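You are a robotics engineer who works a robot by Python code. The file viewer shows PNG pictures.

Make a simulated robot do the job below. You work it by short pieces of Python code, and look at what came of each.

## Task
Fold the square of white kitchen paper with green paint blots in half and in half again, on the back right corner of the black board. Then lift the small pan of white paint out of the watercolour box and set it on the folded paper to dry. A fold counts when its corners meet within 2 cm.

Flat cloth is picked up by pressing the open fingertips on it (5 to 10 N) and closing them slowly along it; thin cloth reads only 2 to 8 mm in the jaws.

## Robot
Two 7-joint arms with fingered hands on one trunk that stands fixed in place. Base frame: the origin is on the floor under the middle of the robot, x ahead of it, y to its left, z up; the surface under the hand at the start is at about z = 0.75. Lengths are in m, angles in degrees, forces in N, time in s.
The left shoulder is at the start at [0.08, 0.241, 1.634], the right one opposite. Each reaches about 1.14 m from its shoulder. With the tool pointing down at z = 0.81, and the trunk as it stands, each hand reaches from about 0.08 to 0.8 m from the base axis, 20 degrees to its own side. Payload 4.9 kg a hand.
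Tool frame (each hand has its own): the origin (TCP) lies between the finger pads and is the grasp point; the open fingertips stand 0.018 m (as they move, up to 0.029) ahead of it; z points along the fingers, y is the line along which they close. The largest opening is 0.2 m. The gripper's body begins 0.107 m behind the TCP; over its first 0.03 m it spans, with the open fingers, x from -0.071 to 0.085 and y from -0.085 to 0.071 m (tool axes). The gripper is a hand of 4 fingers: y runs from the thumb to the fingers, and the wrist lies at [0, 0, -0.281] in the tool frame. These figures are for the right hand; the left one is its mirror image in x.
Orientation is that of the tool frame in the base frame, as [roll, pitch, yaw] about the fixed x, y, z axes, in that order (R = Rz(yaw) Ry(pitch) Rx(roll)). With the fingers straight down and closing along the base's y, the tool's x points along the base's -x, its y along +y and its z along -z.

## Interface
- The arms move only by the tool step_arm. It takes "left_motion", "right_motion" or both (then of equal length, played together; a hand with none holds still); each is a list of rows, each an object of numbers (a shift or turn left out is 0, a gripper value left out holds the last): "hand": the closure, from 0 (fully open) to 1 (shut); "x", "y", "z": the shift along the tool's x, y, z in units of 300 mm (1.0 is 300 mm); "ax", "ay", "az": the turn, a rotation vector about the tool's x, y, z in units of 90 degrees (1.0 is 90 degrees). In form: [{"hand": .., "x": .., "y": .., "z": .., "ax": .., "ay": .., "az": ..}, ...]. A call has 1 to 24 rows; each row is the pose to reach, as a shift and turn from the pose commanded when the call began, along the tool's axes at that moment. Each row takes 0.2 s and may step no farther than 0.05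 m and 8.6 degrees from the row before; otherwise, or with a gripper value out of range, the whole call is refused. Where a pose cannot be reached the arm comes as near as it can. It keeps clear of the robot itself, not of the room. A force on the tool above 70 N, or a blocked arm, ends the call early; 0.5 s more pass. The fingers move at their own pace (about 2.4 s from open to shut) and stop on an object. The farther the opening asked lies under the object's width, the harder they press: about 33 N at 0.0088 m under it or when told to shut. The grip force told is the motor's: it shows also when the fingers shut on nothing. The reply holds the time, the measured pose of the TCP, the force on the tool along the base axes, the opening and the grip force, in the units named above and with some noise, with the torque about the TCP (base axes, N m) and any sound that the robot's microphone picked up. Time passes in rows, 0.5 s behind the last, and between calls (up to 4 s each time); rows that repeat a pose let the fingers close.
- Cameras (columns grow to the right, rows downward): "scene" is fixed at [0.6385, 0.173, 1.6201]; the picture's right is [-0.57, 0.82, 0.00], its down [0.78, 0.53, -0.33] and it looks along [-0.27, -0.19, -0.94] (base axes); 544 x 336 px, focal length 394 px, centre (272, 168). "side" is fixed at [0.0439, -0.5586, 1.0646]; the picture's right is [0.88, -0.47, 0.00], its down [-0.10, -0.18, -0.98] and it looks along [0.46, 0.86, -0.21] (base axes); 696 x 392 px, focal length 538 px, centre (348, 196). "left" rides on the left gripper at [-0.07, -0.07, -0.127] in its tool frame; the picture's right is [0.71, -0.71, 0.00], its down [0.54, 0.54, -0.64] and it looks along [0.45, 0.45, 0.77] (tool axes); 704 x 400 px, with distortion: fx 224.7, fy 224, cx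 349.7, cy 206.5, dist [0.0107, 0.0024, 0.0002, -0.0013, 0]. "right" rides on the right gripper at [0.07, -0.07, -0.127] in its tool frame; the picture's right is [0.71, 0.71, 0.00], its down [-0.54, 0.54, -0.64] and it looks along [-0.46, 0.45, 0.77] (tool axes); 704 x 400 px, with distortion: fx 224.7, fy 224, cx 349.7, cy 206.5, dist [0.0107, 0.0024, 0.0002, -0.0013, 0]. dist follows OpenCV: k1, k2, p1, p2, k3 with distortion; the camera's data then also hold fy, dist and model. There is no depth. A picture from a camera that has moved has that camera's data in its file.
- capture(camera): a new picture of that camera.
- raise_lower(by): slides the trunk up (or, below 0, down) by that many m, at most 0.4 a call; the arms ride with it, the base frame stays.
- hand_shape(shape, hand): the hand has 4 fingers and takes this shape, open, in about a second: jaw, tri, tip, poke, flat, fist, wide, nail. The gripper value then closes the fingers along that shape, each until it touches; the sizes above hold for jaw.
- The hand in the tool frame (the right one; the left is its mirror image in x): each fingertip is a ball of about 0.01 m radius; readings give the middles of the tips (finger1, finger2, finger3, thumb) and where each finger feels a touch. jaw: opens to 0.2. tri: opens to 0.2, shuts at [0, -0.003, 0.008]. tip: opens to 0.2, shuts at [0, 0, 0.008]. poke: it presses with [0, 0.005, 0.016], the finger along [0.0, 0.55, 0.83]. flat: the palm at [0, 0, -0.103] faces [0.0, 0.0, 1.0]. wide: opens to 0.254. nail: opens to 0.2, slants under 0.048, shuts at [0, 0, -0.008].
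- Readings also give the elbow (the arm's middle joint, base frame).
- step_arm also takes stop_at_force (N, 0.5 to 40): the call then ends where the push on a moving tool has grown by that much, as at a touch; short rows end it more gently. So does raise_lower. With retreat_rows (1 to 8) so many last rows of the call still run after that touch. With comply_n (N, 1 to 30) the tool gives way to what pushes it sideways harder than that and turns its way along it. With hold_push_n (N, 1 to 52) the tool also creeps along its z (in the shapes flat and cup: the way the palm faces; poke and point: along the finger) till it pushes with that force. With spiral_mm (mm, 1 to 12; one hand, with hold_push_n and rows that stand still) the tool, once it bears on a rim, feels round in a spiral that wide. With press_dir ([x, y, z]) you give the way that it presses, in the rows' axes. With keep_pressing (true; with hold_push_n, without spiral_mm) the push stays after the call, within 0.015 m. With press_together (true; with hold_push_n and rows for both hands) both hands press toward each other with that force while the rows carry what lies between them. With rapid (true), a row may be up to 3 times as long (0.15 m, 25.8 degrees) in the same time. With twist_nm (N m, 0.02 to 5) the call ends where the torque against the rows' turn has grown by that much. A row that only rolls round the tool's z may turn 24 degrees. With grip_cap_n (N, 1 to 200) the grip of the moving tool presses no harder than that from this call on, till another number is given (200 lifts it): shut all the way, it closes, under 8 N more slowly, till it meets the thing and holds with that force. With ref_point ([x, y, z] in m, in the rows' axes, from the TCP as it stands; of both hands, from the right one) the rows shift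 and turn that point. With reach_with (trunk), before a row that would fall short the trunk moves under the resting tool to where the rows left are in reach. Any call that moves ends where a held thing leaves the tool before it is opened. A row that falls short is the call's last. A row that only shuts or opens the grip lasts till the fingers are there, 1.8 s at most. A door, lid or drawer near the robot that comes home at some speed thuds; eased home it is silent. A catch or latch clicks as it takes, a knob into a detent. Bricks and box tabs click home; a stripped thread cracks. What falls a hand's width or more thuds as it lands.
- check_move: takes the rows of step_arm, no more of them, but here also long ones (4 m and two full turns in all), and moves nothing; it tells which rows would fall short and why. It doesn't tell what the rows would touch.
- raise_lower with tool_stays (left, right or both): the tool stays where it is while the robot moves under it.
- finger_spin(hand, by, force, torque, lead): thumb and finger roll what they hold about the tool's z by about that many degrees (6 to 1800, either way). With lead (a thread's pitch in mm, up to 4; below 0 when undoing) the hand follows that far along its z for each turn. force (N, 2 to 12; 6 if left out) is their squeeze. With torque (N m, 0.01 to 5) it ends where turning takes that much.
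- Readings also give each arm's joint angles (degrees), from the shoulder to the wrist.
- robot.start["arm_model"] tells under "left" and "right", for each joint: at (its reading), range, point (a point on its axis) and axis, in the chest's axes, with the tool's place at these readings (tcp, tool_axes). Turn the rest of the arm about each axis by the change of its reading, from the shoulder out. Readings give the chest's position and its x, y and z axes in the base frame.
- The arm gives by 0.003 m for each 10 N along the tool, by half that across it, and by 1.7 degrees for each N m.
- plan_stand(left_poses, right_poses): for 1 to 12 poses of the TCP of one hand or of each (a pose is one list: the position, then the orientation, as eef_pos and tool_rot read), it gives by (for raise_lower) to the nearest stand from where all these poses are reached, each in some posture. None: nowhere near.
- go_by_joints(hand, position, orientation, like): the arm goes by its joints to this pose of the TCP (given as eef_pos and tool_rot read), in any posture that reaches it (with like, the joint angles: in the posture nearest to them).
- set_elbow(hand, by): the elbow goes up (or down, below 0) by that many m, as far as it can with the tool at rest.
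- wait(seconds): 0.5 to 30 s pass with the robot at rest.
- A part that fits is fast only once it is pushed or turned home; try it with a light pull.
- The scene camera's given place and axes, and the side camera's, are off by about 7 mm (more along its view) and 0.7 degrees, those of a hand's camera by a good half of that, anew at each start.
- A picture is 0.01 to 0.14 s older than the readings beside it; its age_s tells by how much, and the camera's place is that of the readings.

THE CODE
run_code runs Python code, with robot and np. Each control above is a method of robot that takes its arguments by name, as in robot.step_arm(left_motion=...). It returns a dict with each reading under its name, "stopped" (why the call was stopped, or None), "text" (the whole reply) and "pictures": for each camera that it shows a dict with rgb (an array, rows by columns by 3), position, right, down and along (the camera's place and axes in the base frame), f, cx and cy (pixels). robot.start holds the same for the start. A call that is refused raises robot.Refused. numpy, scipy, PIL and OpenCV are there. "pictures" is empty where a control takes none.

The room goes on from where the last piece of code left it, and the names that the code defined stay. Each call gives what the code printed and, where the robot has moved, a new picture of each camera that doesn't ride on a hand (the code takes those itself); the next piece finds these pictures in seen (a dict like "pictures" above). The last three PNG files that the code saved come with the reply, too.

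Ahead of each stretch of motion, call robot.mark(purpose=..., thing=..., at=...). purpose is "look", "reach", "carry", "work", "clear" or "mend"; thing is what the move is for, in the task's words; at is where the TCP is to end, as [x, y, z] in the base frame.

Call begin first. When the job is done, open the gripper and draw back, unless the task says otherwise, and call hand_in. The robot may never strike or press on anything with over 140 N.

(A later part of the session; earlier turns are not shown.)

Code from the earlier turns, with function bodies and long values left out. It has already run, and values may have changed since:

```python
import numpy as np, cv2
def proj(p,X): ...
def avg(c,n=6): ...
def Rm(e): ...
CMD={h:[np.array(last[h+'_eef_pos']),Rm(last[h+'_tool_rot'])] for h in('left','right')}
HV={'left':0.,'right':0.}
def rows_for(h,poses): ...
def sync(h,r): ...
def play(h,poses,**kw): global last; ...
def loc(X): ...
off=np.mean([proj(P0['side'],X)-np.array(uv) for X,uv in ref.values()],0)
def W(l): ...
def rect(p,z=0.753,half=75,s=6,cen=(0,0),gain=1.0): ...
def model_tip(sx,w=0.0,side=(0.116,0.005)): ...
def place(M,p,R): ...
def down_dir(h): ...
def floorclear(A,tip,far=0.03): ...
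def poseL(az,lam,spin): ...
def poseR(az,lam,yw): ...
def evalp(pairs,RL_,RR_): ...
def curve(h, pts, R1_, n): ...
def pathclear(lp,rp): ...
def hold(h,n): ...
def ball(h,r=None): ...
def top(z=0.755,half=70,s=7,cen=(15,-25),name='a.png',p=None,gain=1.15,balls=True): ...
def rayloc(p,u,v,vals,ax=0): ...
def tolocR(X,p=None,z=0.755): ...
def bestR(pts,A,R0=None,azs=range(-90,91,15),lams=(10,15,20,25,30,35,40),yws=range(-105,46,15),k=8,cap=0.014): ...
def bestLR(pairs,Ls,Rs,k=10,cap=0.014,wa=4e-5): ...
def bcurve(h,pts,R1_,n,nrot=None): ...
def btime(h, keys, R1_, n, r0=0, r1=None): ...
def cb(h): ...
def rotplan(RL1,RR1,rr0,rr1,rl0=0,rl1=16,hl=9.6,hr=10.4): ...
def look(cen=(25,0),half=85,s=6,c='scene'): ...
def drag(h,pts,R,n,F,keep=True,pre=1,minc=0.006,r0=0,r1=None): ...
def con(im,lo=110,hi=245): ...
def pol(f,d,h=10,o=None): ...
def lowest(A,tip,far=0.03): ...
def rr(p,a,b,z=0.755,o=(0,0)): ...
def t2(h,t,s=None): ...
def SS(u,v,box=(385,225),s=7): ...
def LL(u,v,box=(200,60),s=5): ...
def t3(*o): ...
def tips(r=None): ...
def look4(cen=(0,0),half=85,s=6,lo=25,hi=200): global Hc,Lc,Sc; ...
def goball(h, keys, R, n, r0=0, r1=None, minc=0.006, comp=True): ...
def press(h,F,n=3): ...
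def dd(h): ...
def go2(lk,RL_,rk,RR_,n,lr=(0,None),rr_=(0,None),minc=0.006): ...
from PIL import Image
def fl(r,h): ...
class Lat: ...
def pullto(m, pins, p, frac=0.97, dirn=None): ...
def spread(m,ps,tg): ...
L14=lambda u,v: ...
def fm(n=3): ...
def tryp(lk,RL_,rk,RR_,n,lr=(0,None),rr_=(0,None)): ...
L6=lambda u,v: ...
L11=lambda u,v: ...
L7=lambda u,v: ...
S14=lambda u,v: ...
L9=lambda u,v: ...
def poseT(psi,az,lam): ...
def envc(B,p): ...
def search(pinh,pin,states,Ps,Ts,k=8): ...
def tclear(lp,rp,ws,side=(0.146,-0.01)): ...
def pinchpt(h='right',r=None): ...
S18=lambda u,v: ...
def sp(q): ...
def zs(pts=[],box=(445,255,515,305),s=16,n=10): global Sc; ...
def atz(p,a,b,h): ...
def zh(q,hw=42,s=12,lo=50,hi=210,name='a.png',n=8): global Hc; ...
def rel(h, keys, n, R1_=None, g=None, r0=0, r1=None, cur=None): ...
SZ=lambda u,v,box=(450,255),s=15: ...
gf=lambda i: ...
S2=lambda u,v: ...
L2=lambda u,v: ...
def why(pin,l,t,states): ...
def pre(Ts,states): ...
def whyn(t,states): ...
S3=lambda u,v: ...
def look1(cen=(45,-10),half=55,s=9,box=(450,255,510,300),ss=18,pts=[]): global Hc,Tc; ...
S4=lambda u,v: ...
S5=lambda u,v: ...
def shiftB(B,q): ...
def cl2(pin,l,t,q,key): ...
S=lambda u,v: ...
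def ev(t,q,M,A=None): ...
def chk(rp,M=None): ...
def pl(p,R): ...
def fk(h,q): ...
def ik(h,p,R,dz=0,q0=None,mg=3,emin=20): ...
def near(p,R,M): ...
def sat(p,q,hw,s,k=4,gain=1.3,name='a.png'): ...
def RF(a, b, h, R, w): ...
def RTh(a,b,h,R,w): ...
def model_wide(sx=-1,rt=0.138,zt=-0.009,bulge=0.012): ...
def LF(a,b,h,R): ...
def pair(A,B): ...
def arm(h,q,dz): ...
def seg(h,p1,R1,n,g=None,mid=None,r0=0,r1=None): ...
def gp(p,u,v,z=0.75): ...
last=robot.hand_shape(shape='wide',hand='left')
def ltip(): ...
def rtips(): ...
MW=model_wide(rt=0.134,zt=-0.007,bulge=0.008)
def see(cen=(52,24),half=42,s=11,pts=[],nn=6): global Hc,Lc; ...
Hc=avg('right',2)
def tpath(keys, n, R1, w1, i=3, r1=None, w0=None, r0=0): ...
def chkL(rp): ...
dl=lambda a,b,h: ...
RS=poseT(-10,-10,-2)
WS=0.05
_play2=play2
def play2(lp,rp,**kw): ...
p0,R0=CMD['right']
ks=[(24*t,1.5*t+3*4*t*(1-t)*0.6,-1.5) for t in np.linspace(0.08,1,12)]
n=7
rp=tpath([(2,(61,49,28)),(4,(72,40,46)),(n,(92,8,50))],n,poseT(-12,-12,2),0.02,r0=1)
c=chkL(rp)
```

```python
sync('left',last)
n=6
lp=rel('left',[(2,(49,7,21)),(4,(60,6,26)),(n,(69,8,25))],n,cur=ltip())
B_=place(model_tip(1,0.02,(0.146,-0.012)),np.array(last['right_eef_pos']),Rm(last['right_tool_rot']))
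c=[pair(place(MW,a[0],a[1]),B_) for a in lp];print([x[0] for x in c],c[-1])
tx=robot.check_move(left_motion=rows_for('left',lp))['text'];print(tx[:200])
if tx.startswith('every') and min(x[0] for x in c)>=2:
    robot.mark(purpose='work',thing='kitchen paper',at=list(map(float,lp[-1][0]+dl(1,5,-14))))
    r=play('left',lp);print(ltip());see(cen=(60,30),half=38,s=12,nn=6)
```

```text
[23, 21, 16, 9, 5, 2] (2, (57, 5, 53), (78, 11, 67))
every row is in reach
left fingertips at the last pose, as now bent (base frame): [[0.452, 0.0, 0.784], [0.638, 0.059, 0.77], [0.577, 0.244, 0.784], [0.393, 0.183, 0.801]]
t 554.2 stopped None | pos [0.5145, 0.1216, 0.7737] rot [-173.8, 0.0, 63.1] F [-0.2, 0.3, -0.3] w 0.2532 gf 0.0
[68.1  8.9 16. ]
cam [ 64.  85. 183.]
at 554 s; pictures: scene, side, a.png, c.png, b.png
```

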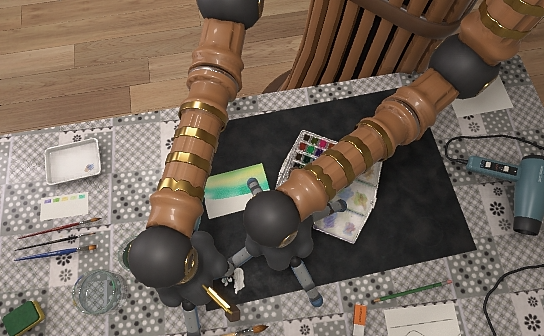

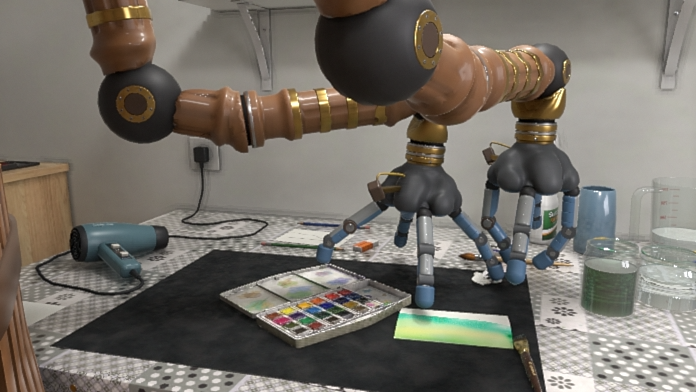

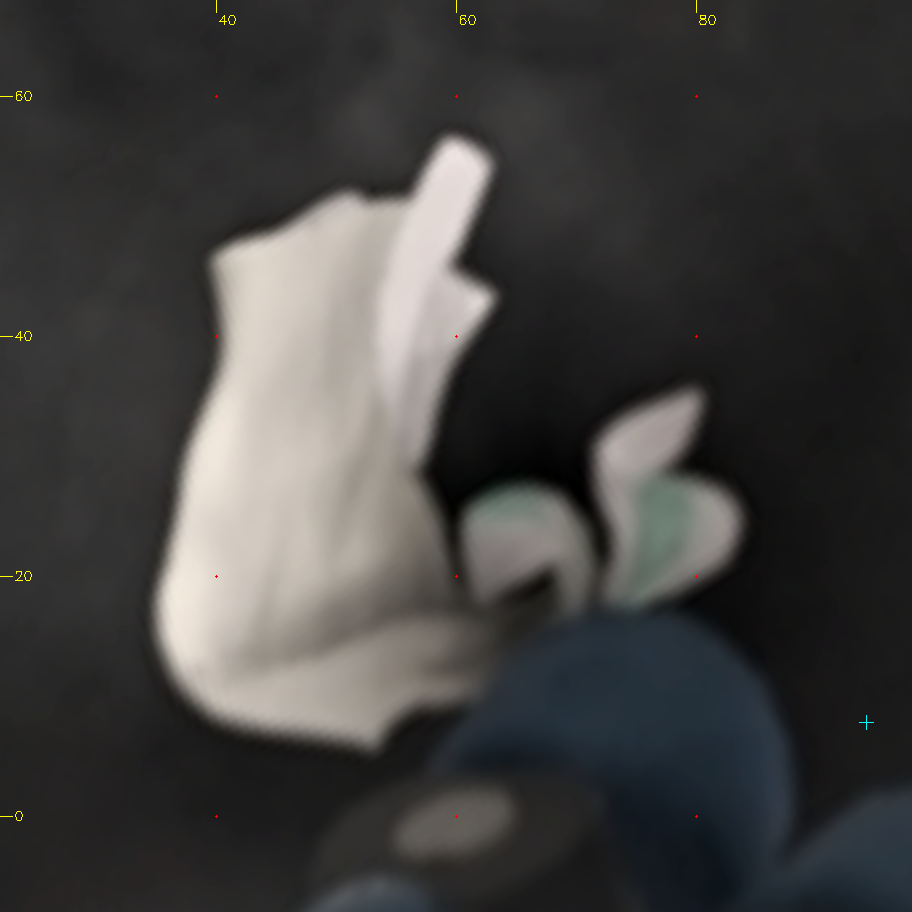

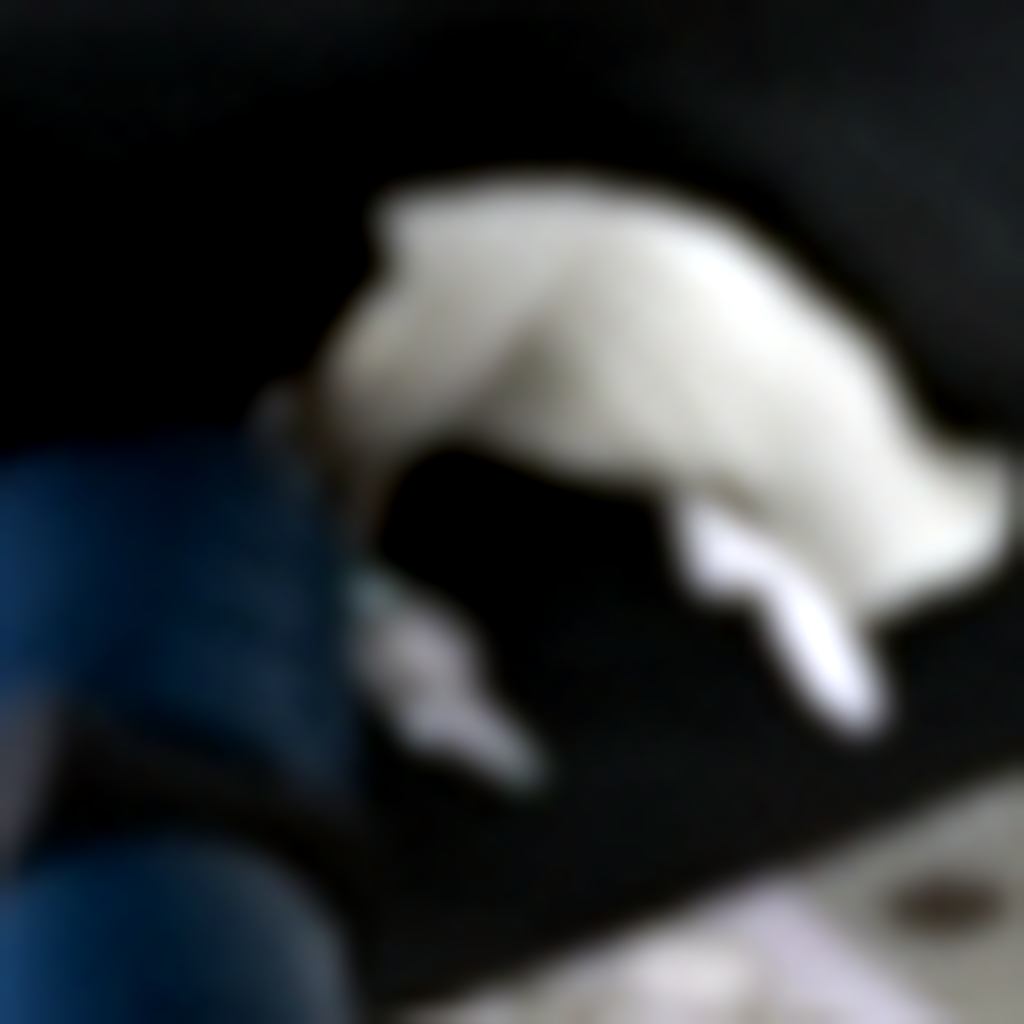

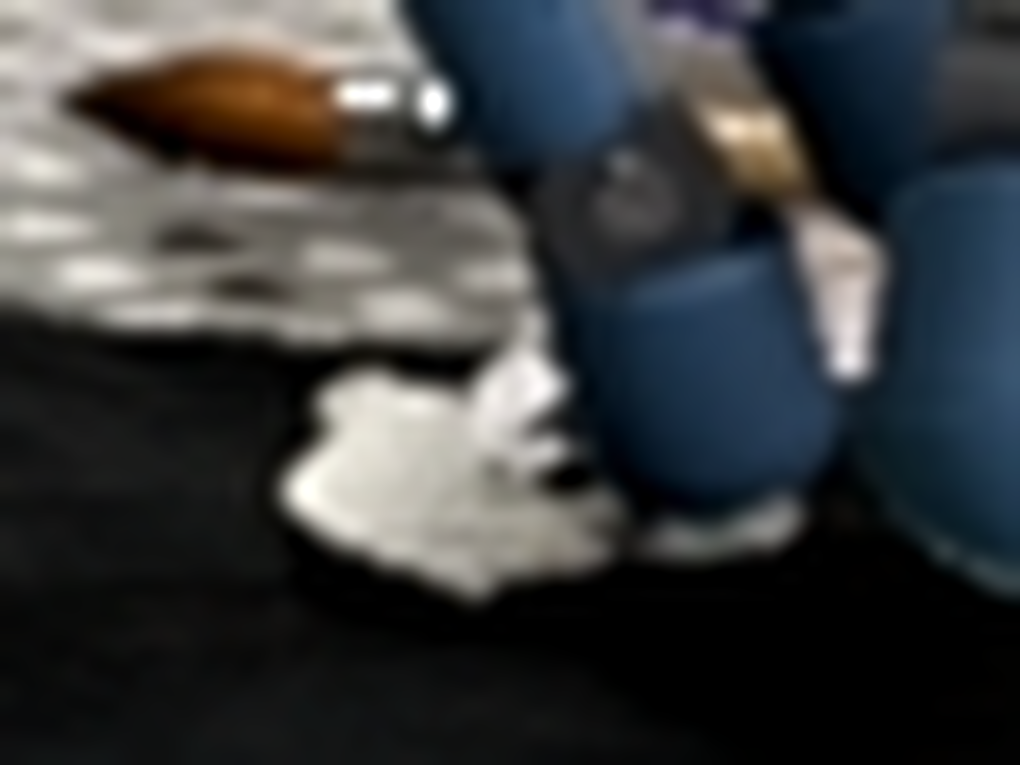

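```python
import inspect
last=robot.wait(seconds=0.5) if False else last
see(cen=(58,30),half=42,s=11)
print(ltip(),rtips(),HV, last['left_force'] if 'left_force' in last else list(last.keys()))
```

```text
cam [ 64.  85. 183.]
[68.1  8.9 16. ] (array([94.2,  7.8, 47. ]), array([133.7,  -1.5,  46.5])) {'left': 0, 'right': np.float64(0.9)} ['stopped', 'text', 't', 'left_eef_pos', 'left_tool_rot', 'left_ft_force', 'left_torque', 'left_grip_width', 'left_finger_force', 'left_shape', 'left_fingertips', 'left_joint angles', 'left_elbow', 'right_eef_pos', 'right_tool_rot', 'right_ft_force', 'right_torque', 'right_grip_width', 'right_finger_force', 'right_shape', 'right_fingertips', 'right_joint angles', 'right_elbow', "left joints allow a turn about the tool's z of", 'trunk travel left (down, up)', 'chest position', 'chest axes', 'pictures']
at 554 s; pictures: a.png, c.png, b.png
```

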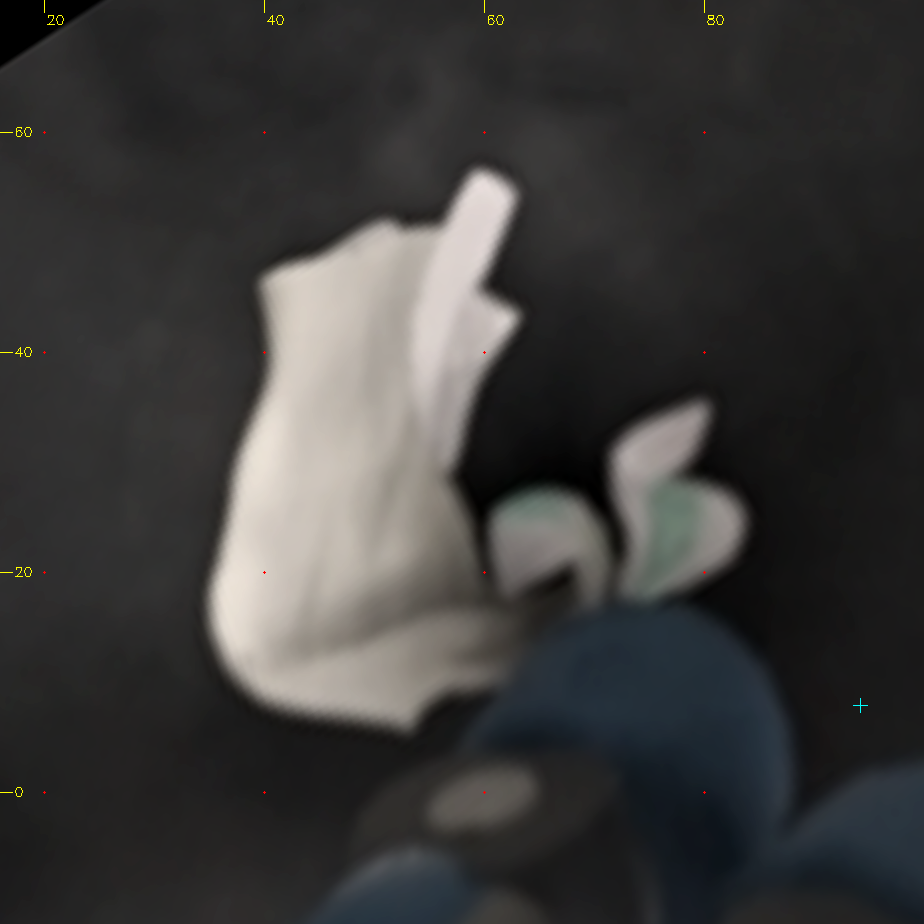

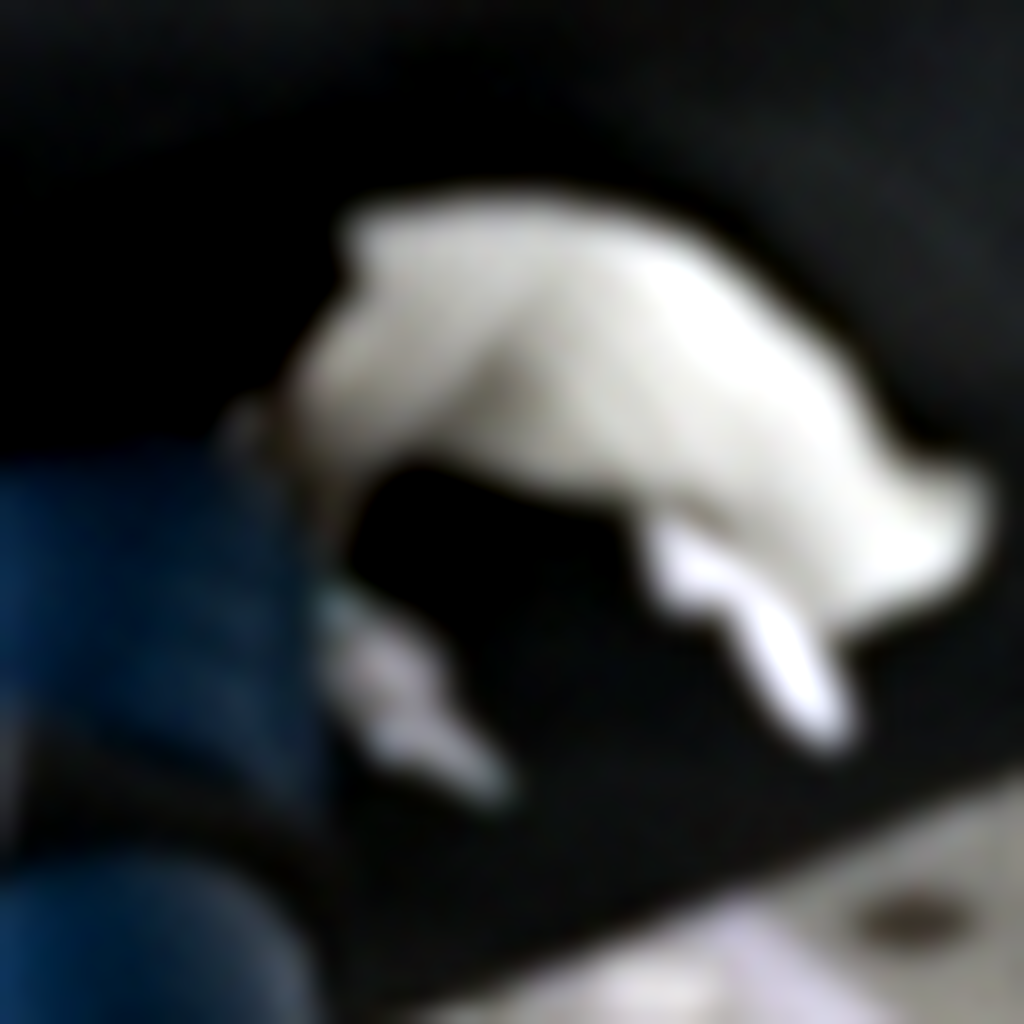

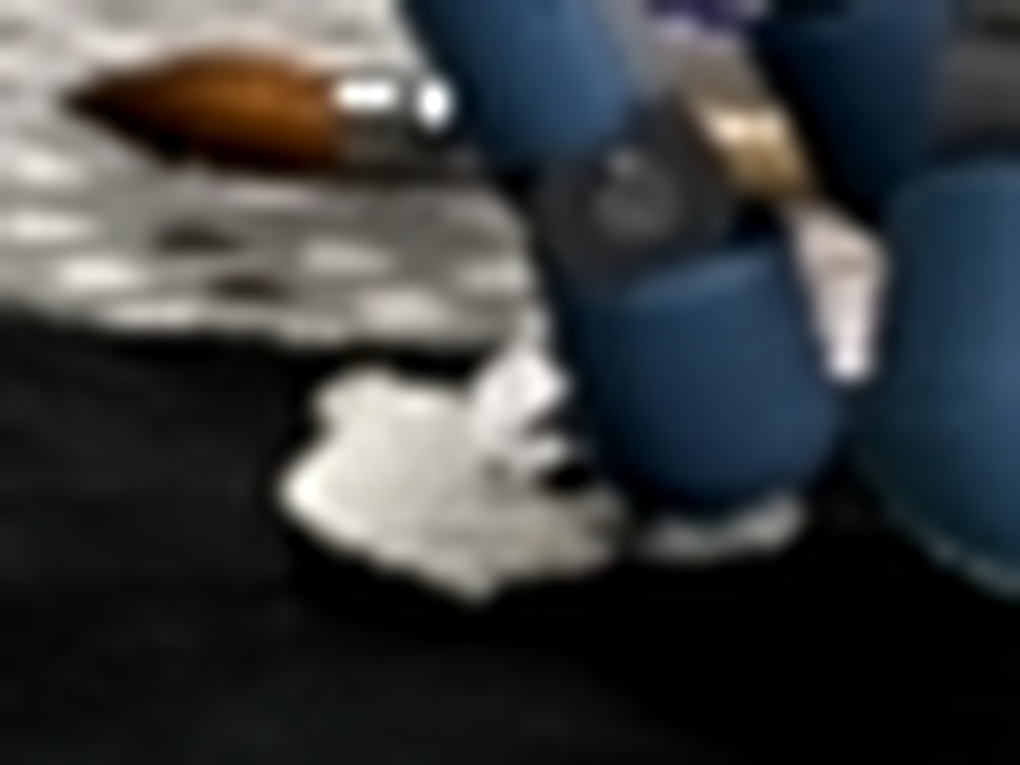

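```python
sync('left',last)
c=ltip()
rp=rel('left',[(2,(c[0]-3,c[1]+2.5,13.5))],2,cur=c)
robot.mark(purpose='work',thing='kitchen paper',at=[float(x) for x in rp[-1][0]])
play('left',rp)
play('left',hold('left',5),hold_push_n=7,press_dir=down_dir('left'),keep_pressing=True)
print(ltip(),last['left_ft_force'])
see(cen=(62,30),half=36,s=13)
```

```text
t 554.9 stopped None | pos [0.5137, 0.1259, 0.7721] rot [-174.0, -0.1, 63.1] F [0.3, 0.4, 0.6] w 0.2532 gf 0.1
t 556.4 stopped None | pos [0.5132, 0.1256, 0.7645] rot [-174.7, -0.1, 63.1] F [0.0, -0.3, 2.7] w 0.2532 gf 0.0
[65.4 10.6  9.6] [0.0, -0.3, 2.7]
cam [ 64.  85. 183.]
at 556 s; pictures: scene, side, a.png, c.png, b.png
```

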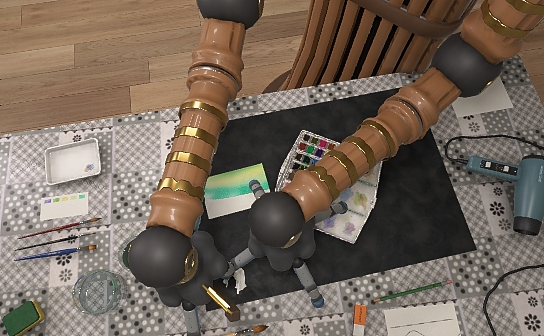

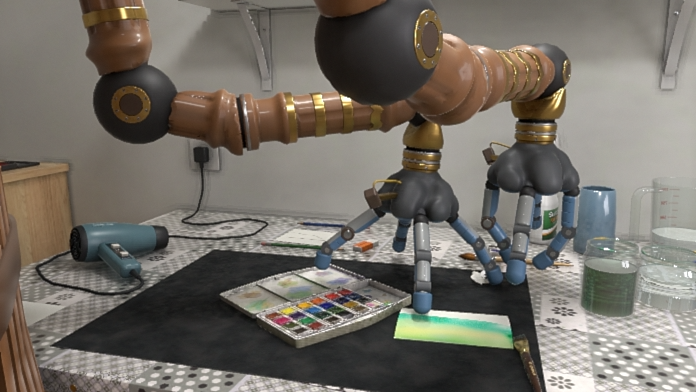

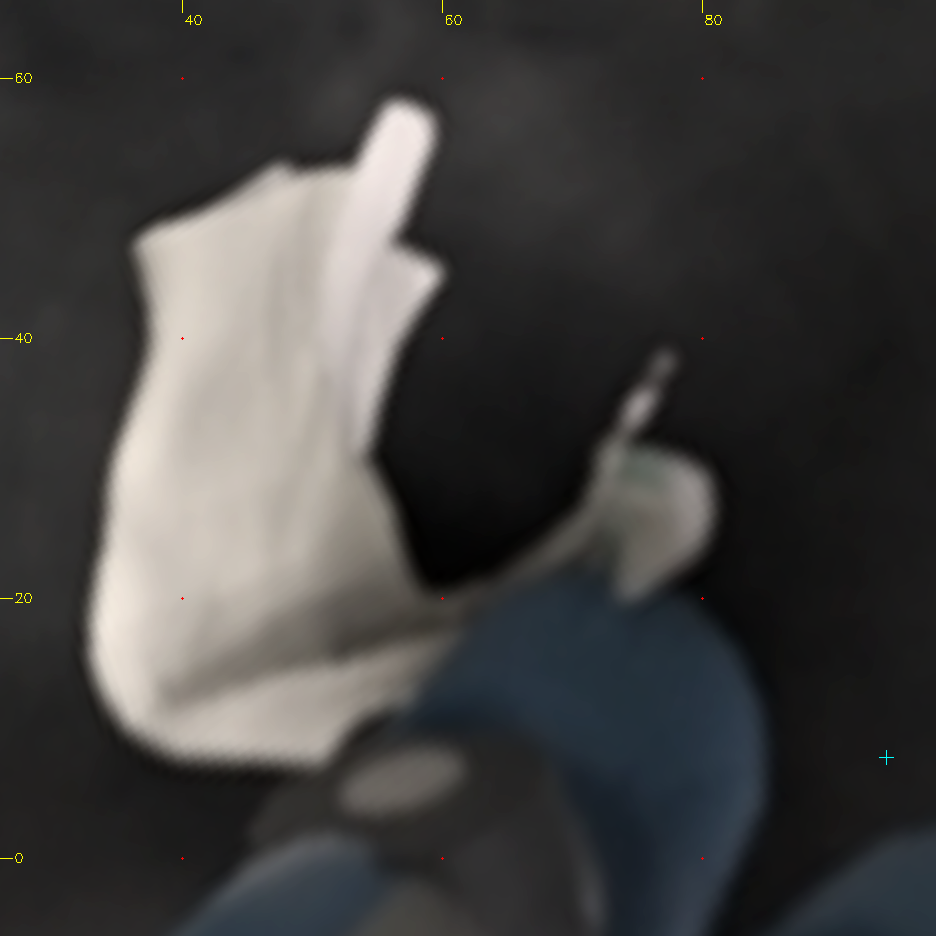

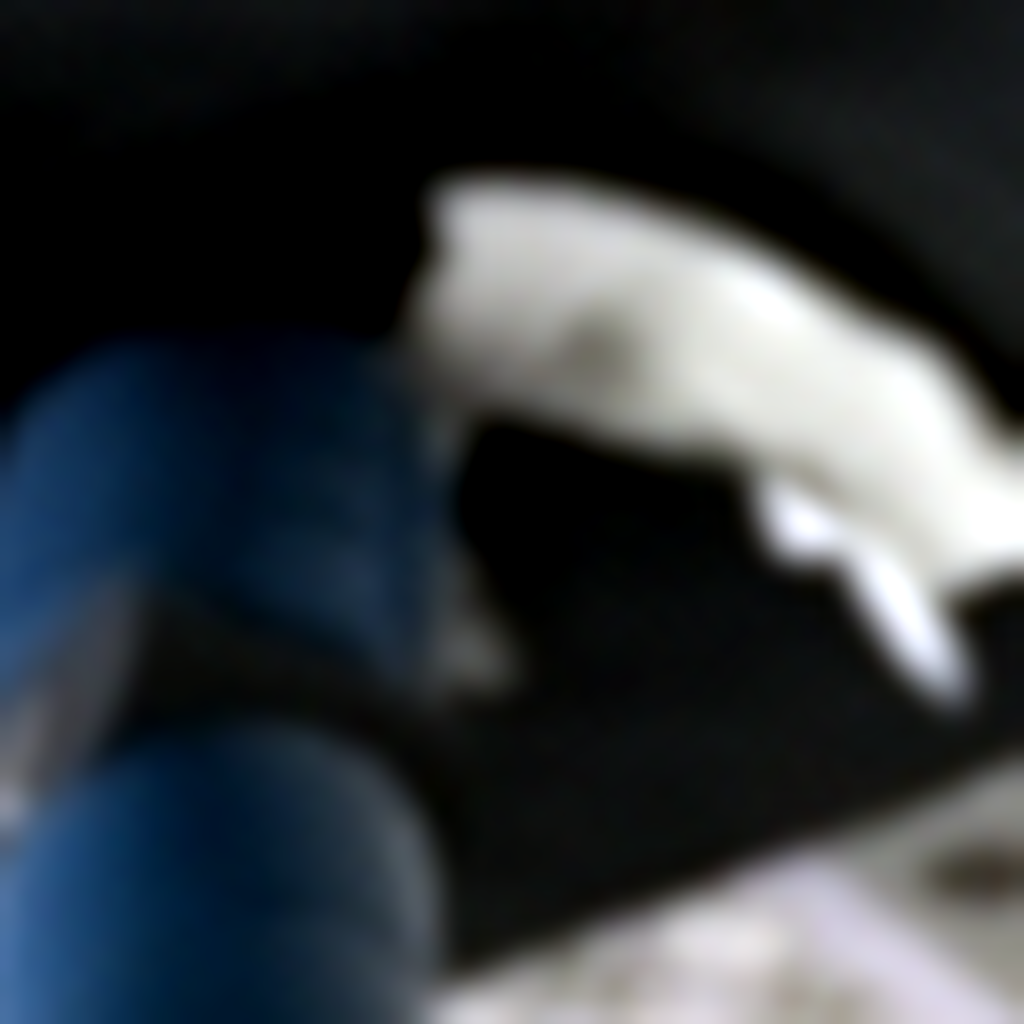

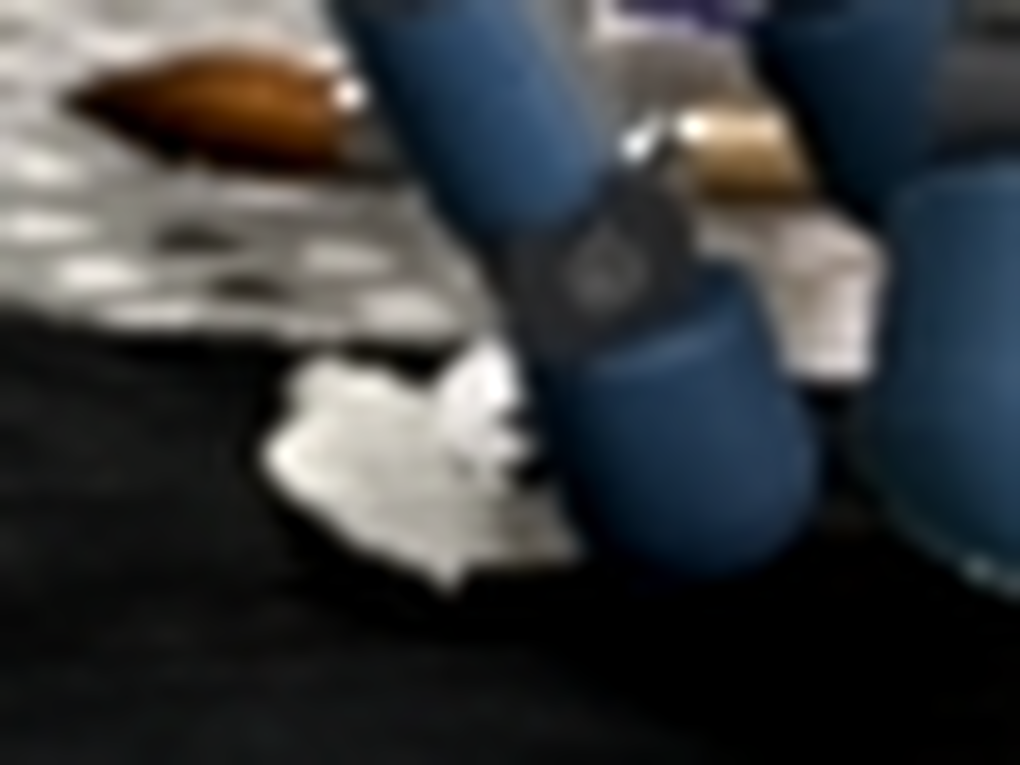

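```python
H_a=Hc
print(last['right_grip_width'],HV, last['right_fingertips'])
for psi in (-12,-25,-35):
    R1=poseT(psi,psi,-4)
    rp=tpath([(2,(92,20,44)),(5,(82,35,34))],5,R1,0.03)
    print(psi,chkL(rp))
    for tgt in [(78,33,12),(74,42,12),(69,50,12)]:
        q=tpath([(5,tgt)],5,R1,0.03)[-1:]
        print('   ',tgt,chkL(q))
```

```text
0.019 {'left': 0, 'right': np.float64(0.9)} [[0.1451, -0.0004, -0.0127], [0.0, 0.0202, 0.0083], [-0.1464, 0.0, -0.0138], [0.0007, -0.0204, 0.0084]]
-12 [(10, 33), (10, 38), (9, 43), (9, 48), (10, 53)]
    (78, 33, 12) [(3, 52)]
    (74, 42, 12) [(10, 62)]
    (69, 50, 12) [(16, 71)]
-25 [(10, 31), (11, 34), (11, 37), (11, 40), (10, 44)]
    (78, 33, 12) [(4, 44)]
    (74, 42, 12) [(10, 53)]
    (69, 50, 12) [(15, 62)]
-35 [(11, 30), (12, 31), (12, 34), (10, 37), (10, 42)]
    (78, 33, 12) [(4, 42)]
    (74, 42, 12) [(10, 50)]
    (69, 50, 12) [(13, 59)]
at 556 s; pictures: none, as the robot has not moved
```

```python
R1=poseT(-20,-20,-4)
rp=tpath([(2,(91,20,44)),(5,(83,35,36))],5,R1,0.03)
robot.mark(purpose='work',thing='kitchen paper',at=[float(x) for x in rp[-1][0]])
play('right',rp)
print(rtips(),ltip(),last['left_ft_force'])
see(cen=(66,30),half=32,s=14)
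```

```text
t 557.9 stopped None | pos [0.6775, 0.0513, 0.7984] rot [175.0, 0.0, 30.5] F [0.3, 0.1, 0.7] w 0.029 gf 0.1
(array([80.9, 36.4, 35.7]), array([127.1,  19.1,  40.7])) [68.3 10.9  7.5] [-0.7, 0.6, 3.0]
cam [ 55. 120. 167.]
at 558 s; pictures: scene, side, a.png, c.png, b.png
```

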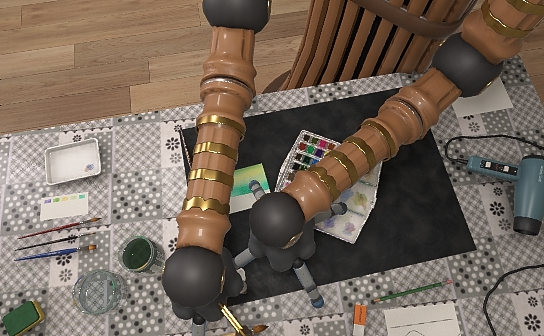

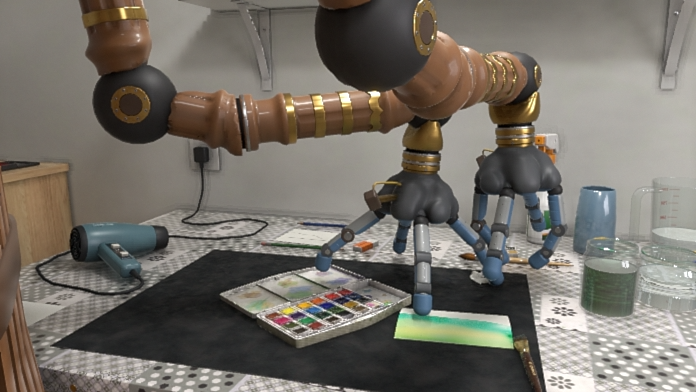

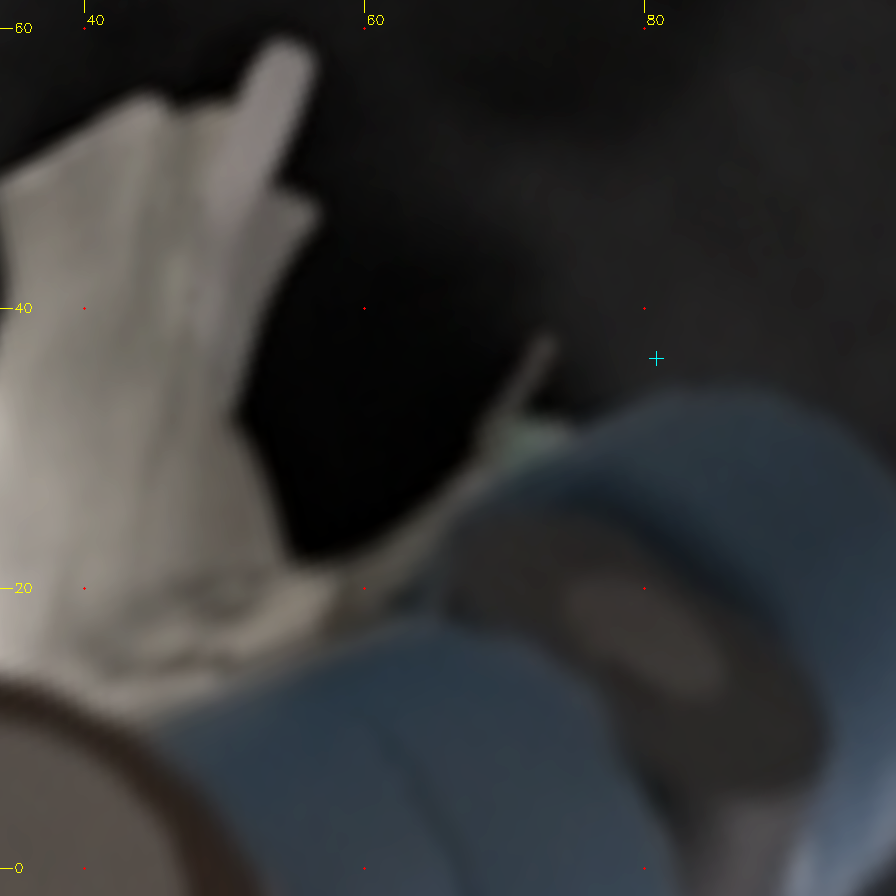

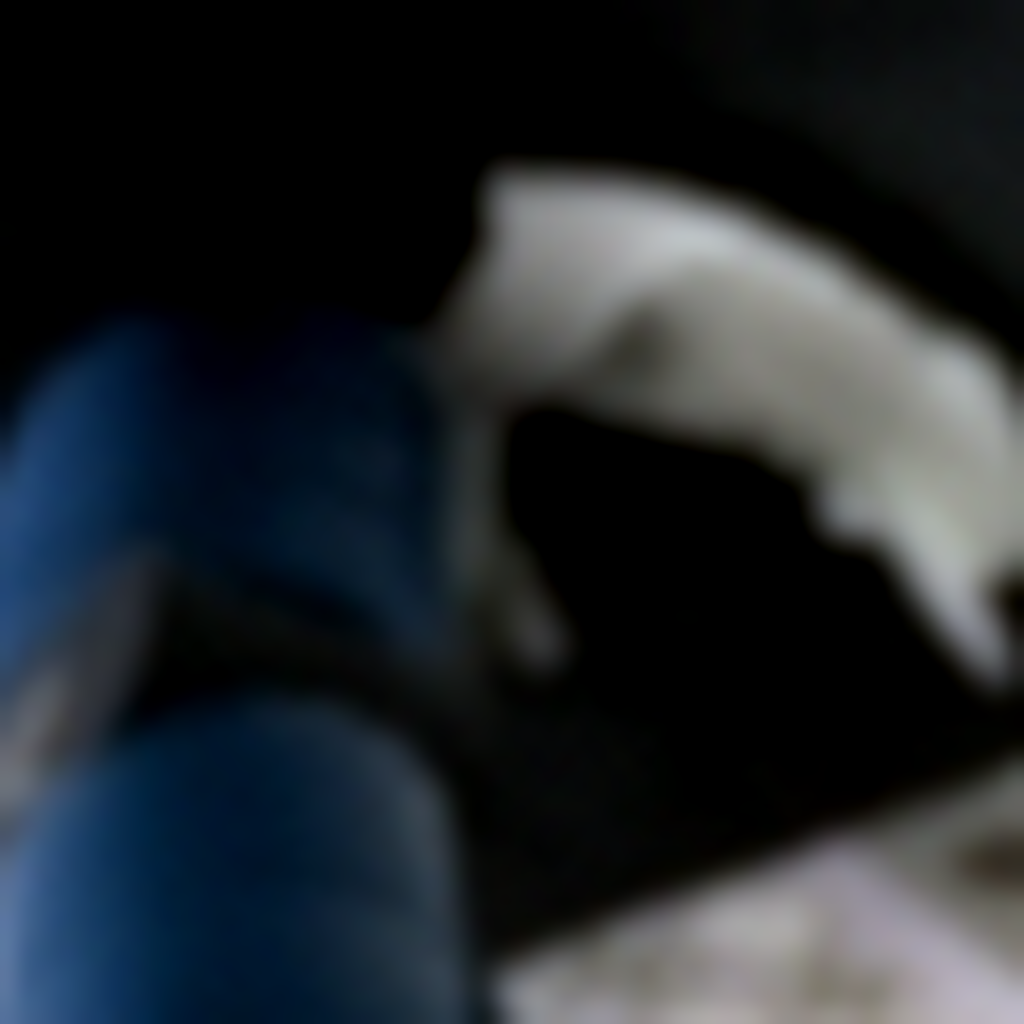

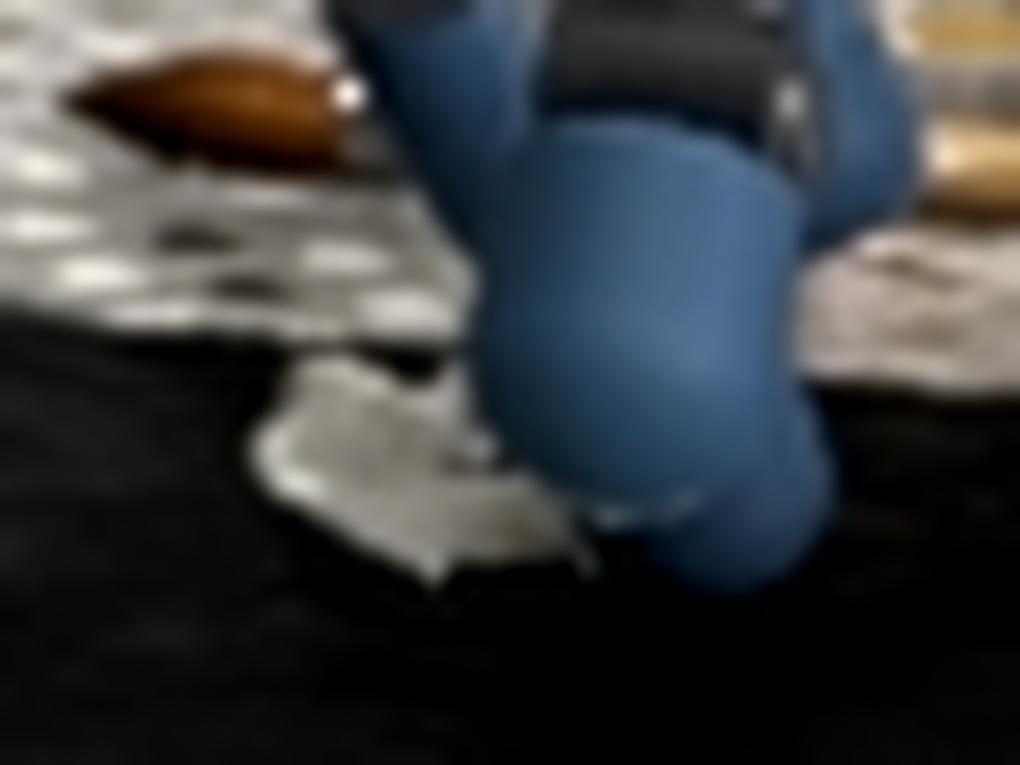

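```python
Sc=avg('side',6)
for (x,y) in [(595,575),(435,588),(255,450),(580,545),(735,592)]:
    u,v=455+x/17,250+y/17
    print((x,y),[np.round(loc(gp(Sc,u,v,0.752+h/1000)),0) for h in (0,4,8)])
print(proj(Sc,W(ltip())))
```

```text
(595, 575) [array([65., -8.,  0.]), array([ 64., -19.,   4.]), array([ 63., -30.,   8.])]
(435, 588) [array([ 50., -15.,   0.]), array([ 49., -25.,   4.]), array([ 49., -36.,   8.])]
(255, 450) [array([34., 19.,  0.]), array([34.,  8.,  4.]), array([33., -3.,  8.])]
(580, 545) [array([64., -1.,  0.]), array([ 63., -11.,   4.]), array([ 62., -22.,   8.])]
(735, 592) [array([ 77., -10.,   0.]), array([ 76., -21.,   4.]), array([ 75., -32.,   8.])]
[491.9697 275.3111]
at 558 s; pictures: none, as the robot has not moved
```

```python
print(off)
for (x,y) in [(595,575),(435,588),(255,450),(580,545),(735,592)]:
    u,v=np.array([455+x/17-0.5,250+y/17-0.5])+off
    print((x,y),[np.round(loc(gp(Sc,u,v,0.752+h/1000)),0) for h in (0,4,8)])
zs([tuple(ltip()),tuple(rtips()[0]),(60,15,2),(47,8,2)],box=(465,262,510,292),s=22,n=12)
Lc=avg('left',10);im=rect(Lc,0.755,30,15,(62,25),2.2);Image.fromarray(im).save('c.png');print(np.round(loc(np.array(Lc['position']))))
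```

```text
[-2.2872 -3.7751]
(595, 575) [array([61., 10.,  0.]), array([60., -1.,  4.]), array([ 60., -12.,   8.])]
(435, 588) [array([46.,  4.,  0.]), array([46., -7.,  4.]), array([ 45., -18.,   8.])]
(255, 450) [array([30., 40.,  0.]), array([30., 28.,  4.]), array([29., 17.,  8.])]
(580, 545) [array([60., 18.,  0.]), array([60.,  7.,  4.]), array([59., -4.,  8.])]
(735, 592) [array([74.,  8.,  0.]), array([73., -3.,  4.]), array([ 72., -14.,   8.])]
[-110.  -99.  142.]
at 558 s; pictures: b.png, c.png
```

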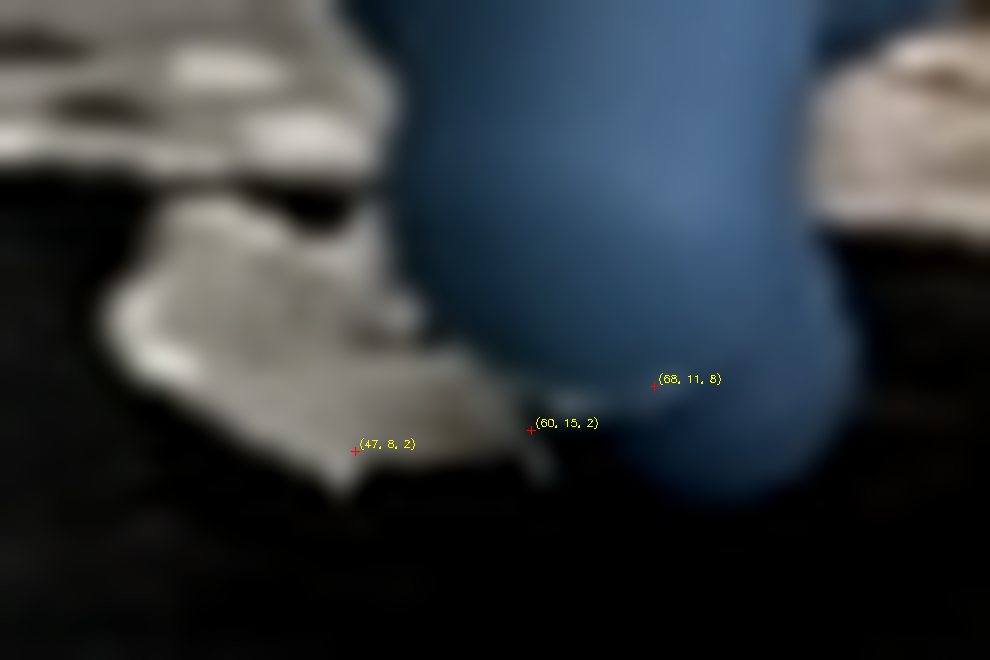

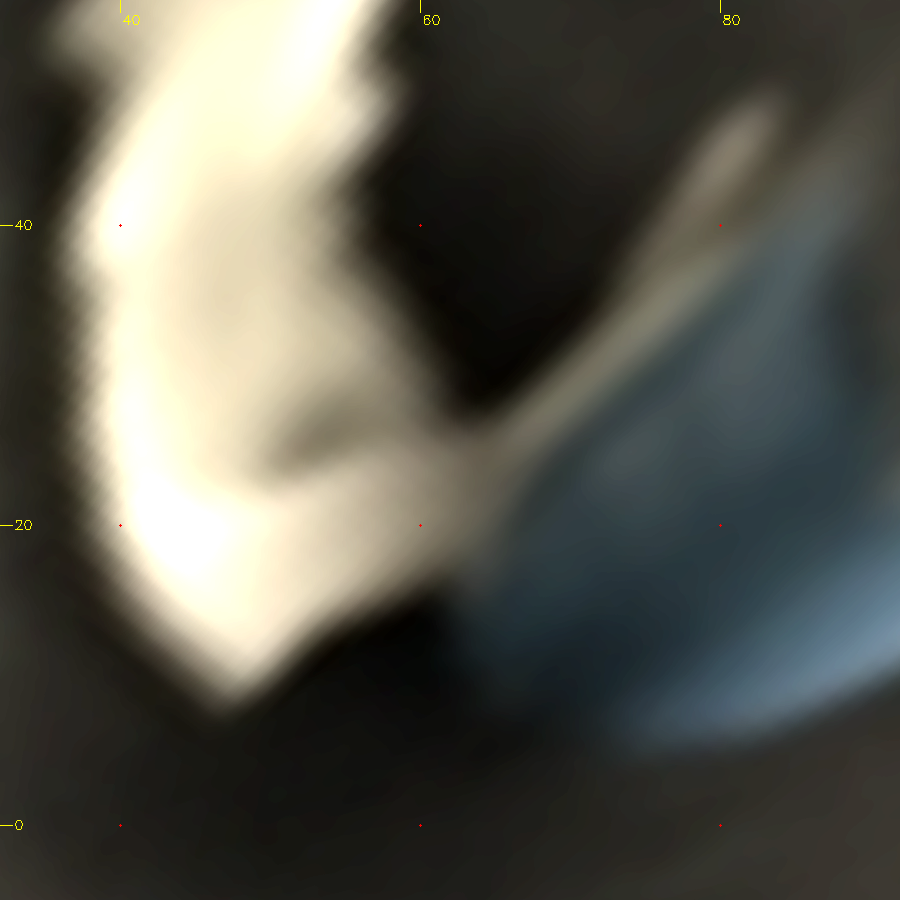

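```python
sync('left',last)
c=ltip()
rp=rel('left',[(2,(c[0]+1,c[1]-1,21)),(4,(61,14,25)),(5,(57.5,16.5,24))],5,cur=c)
robot.mark(purpose='mend',thing='kitchen paper',at=[float(x) for x in rp[-1][0]])
play('left',rp)
print(ltip(),last['left_ft_force'])
see(cen=(62,28),half=32,s=14)
zs([tuple(ltip()),(60,15,2),(47,8,2)],box=(465,255,510,292),s=22,n=8)
```

```text
t 559.3 stopped None | pos [0.5067, 0.1383, 0.7757] rot [-173.9, 0.0, 63.1] F [-0.6, 0.5, -0.3] w 0.2527 gf 0.0
[49.1 16.8 16.5] [-0.6, 0.5, -0.3]
cam [ 54. 120. 167.]
at 559 s; pictures: scene, side, a.png, c.png, b.png
```

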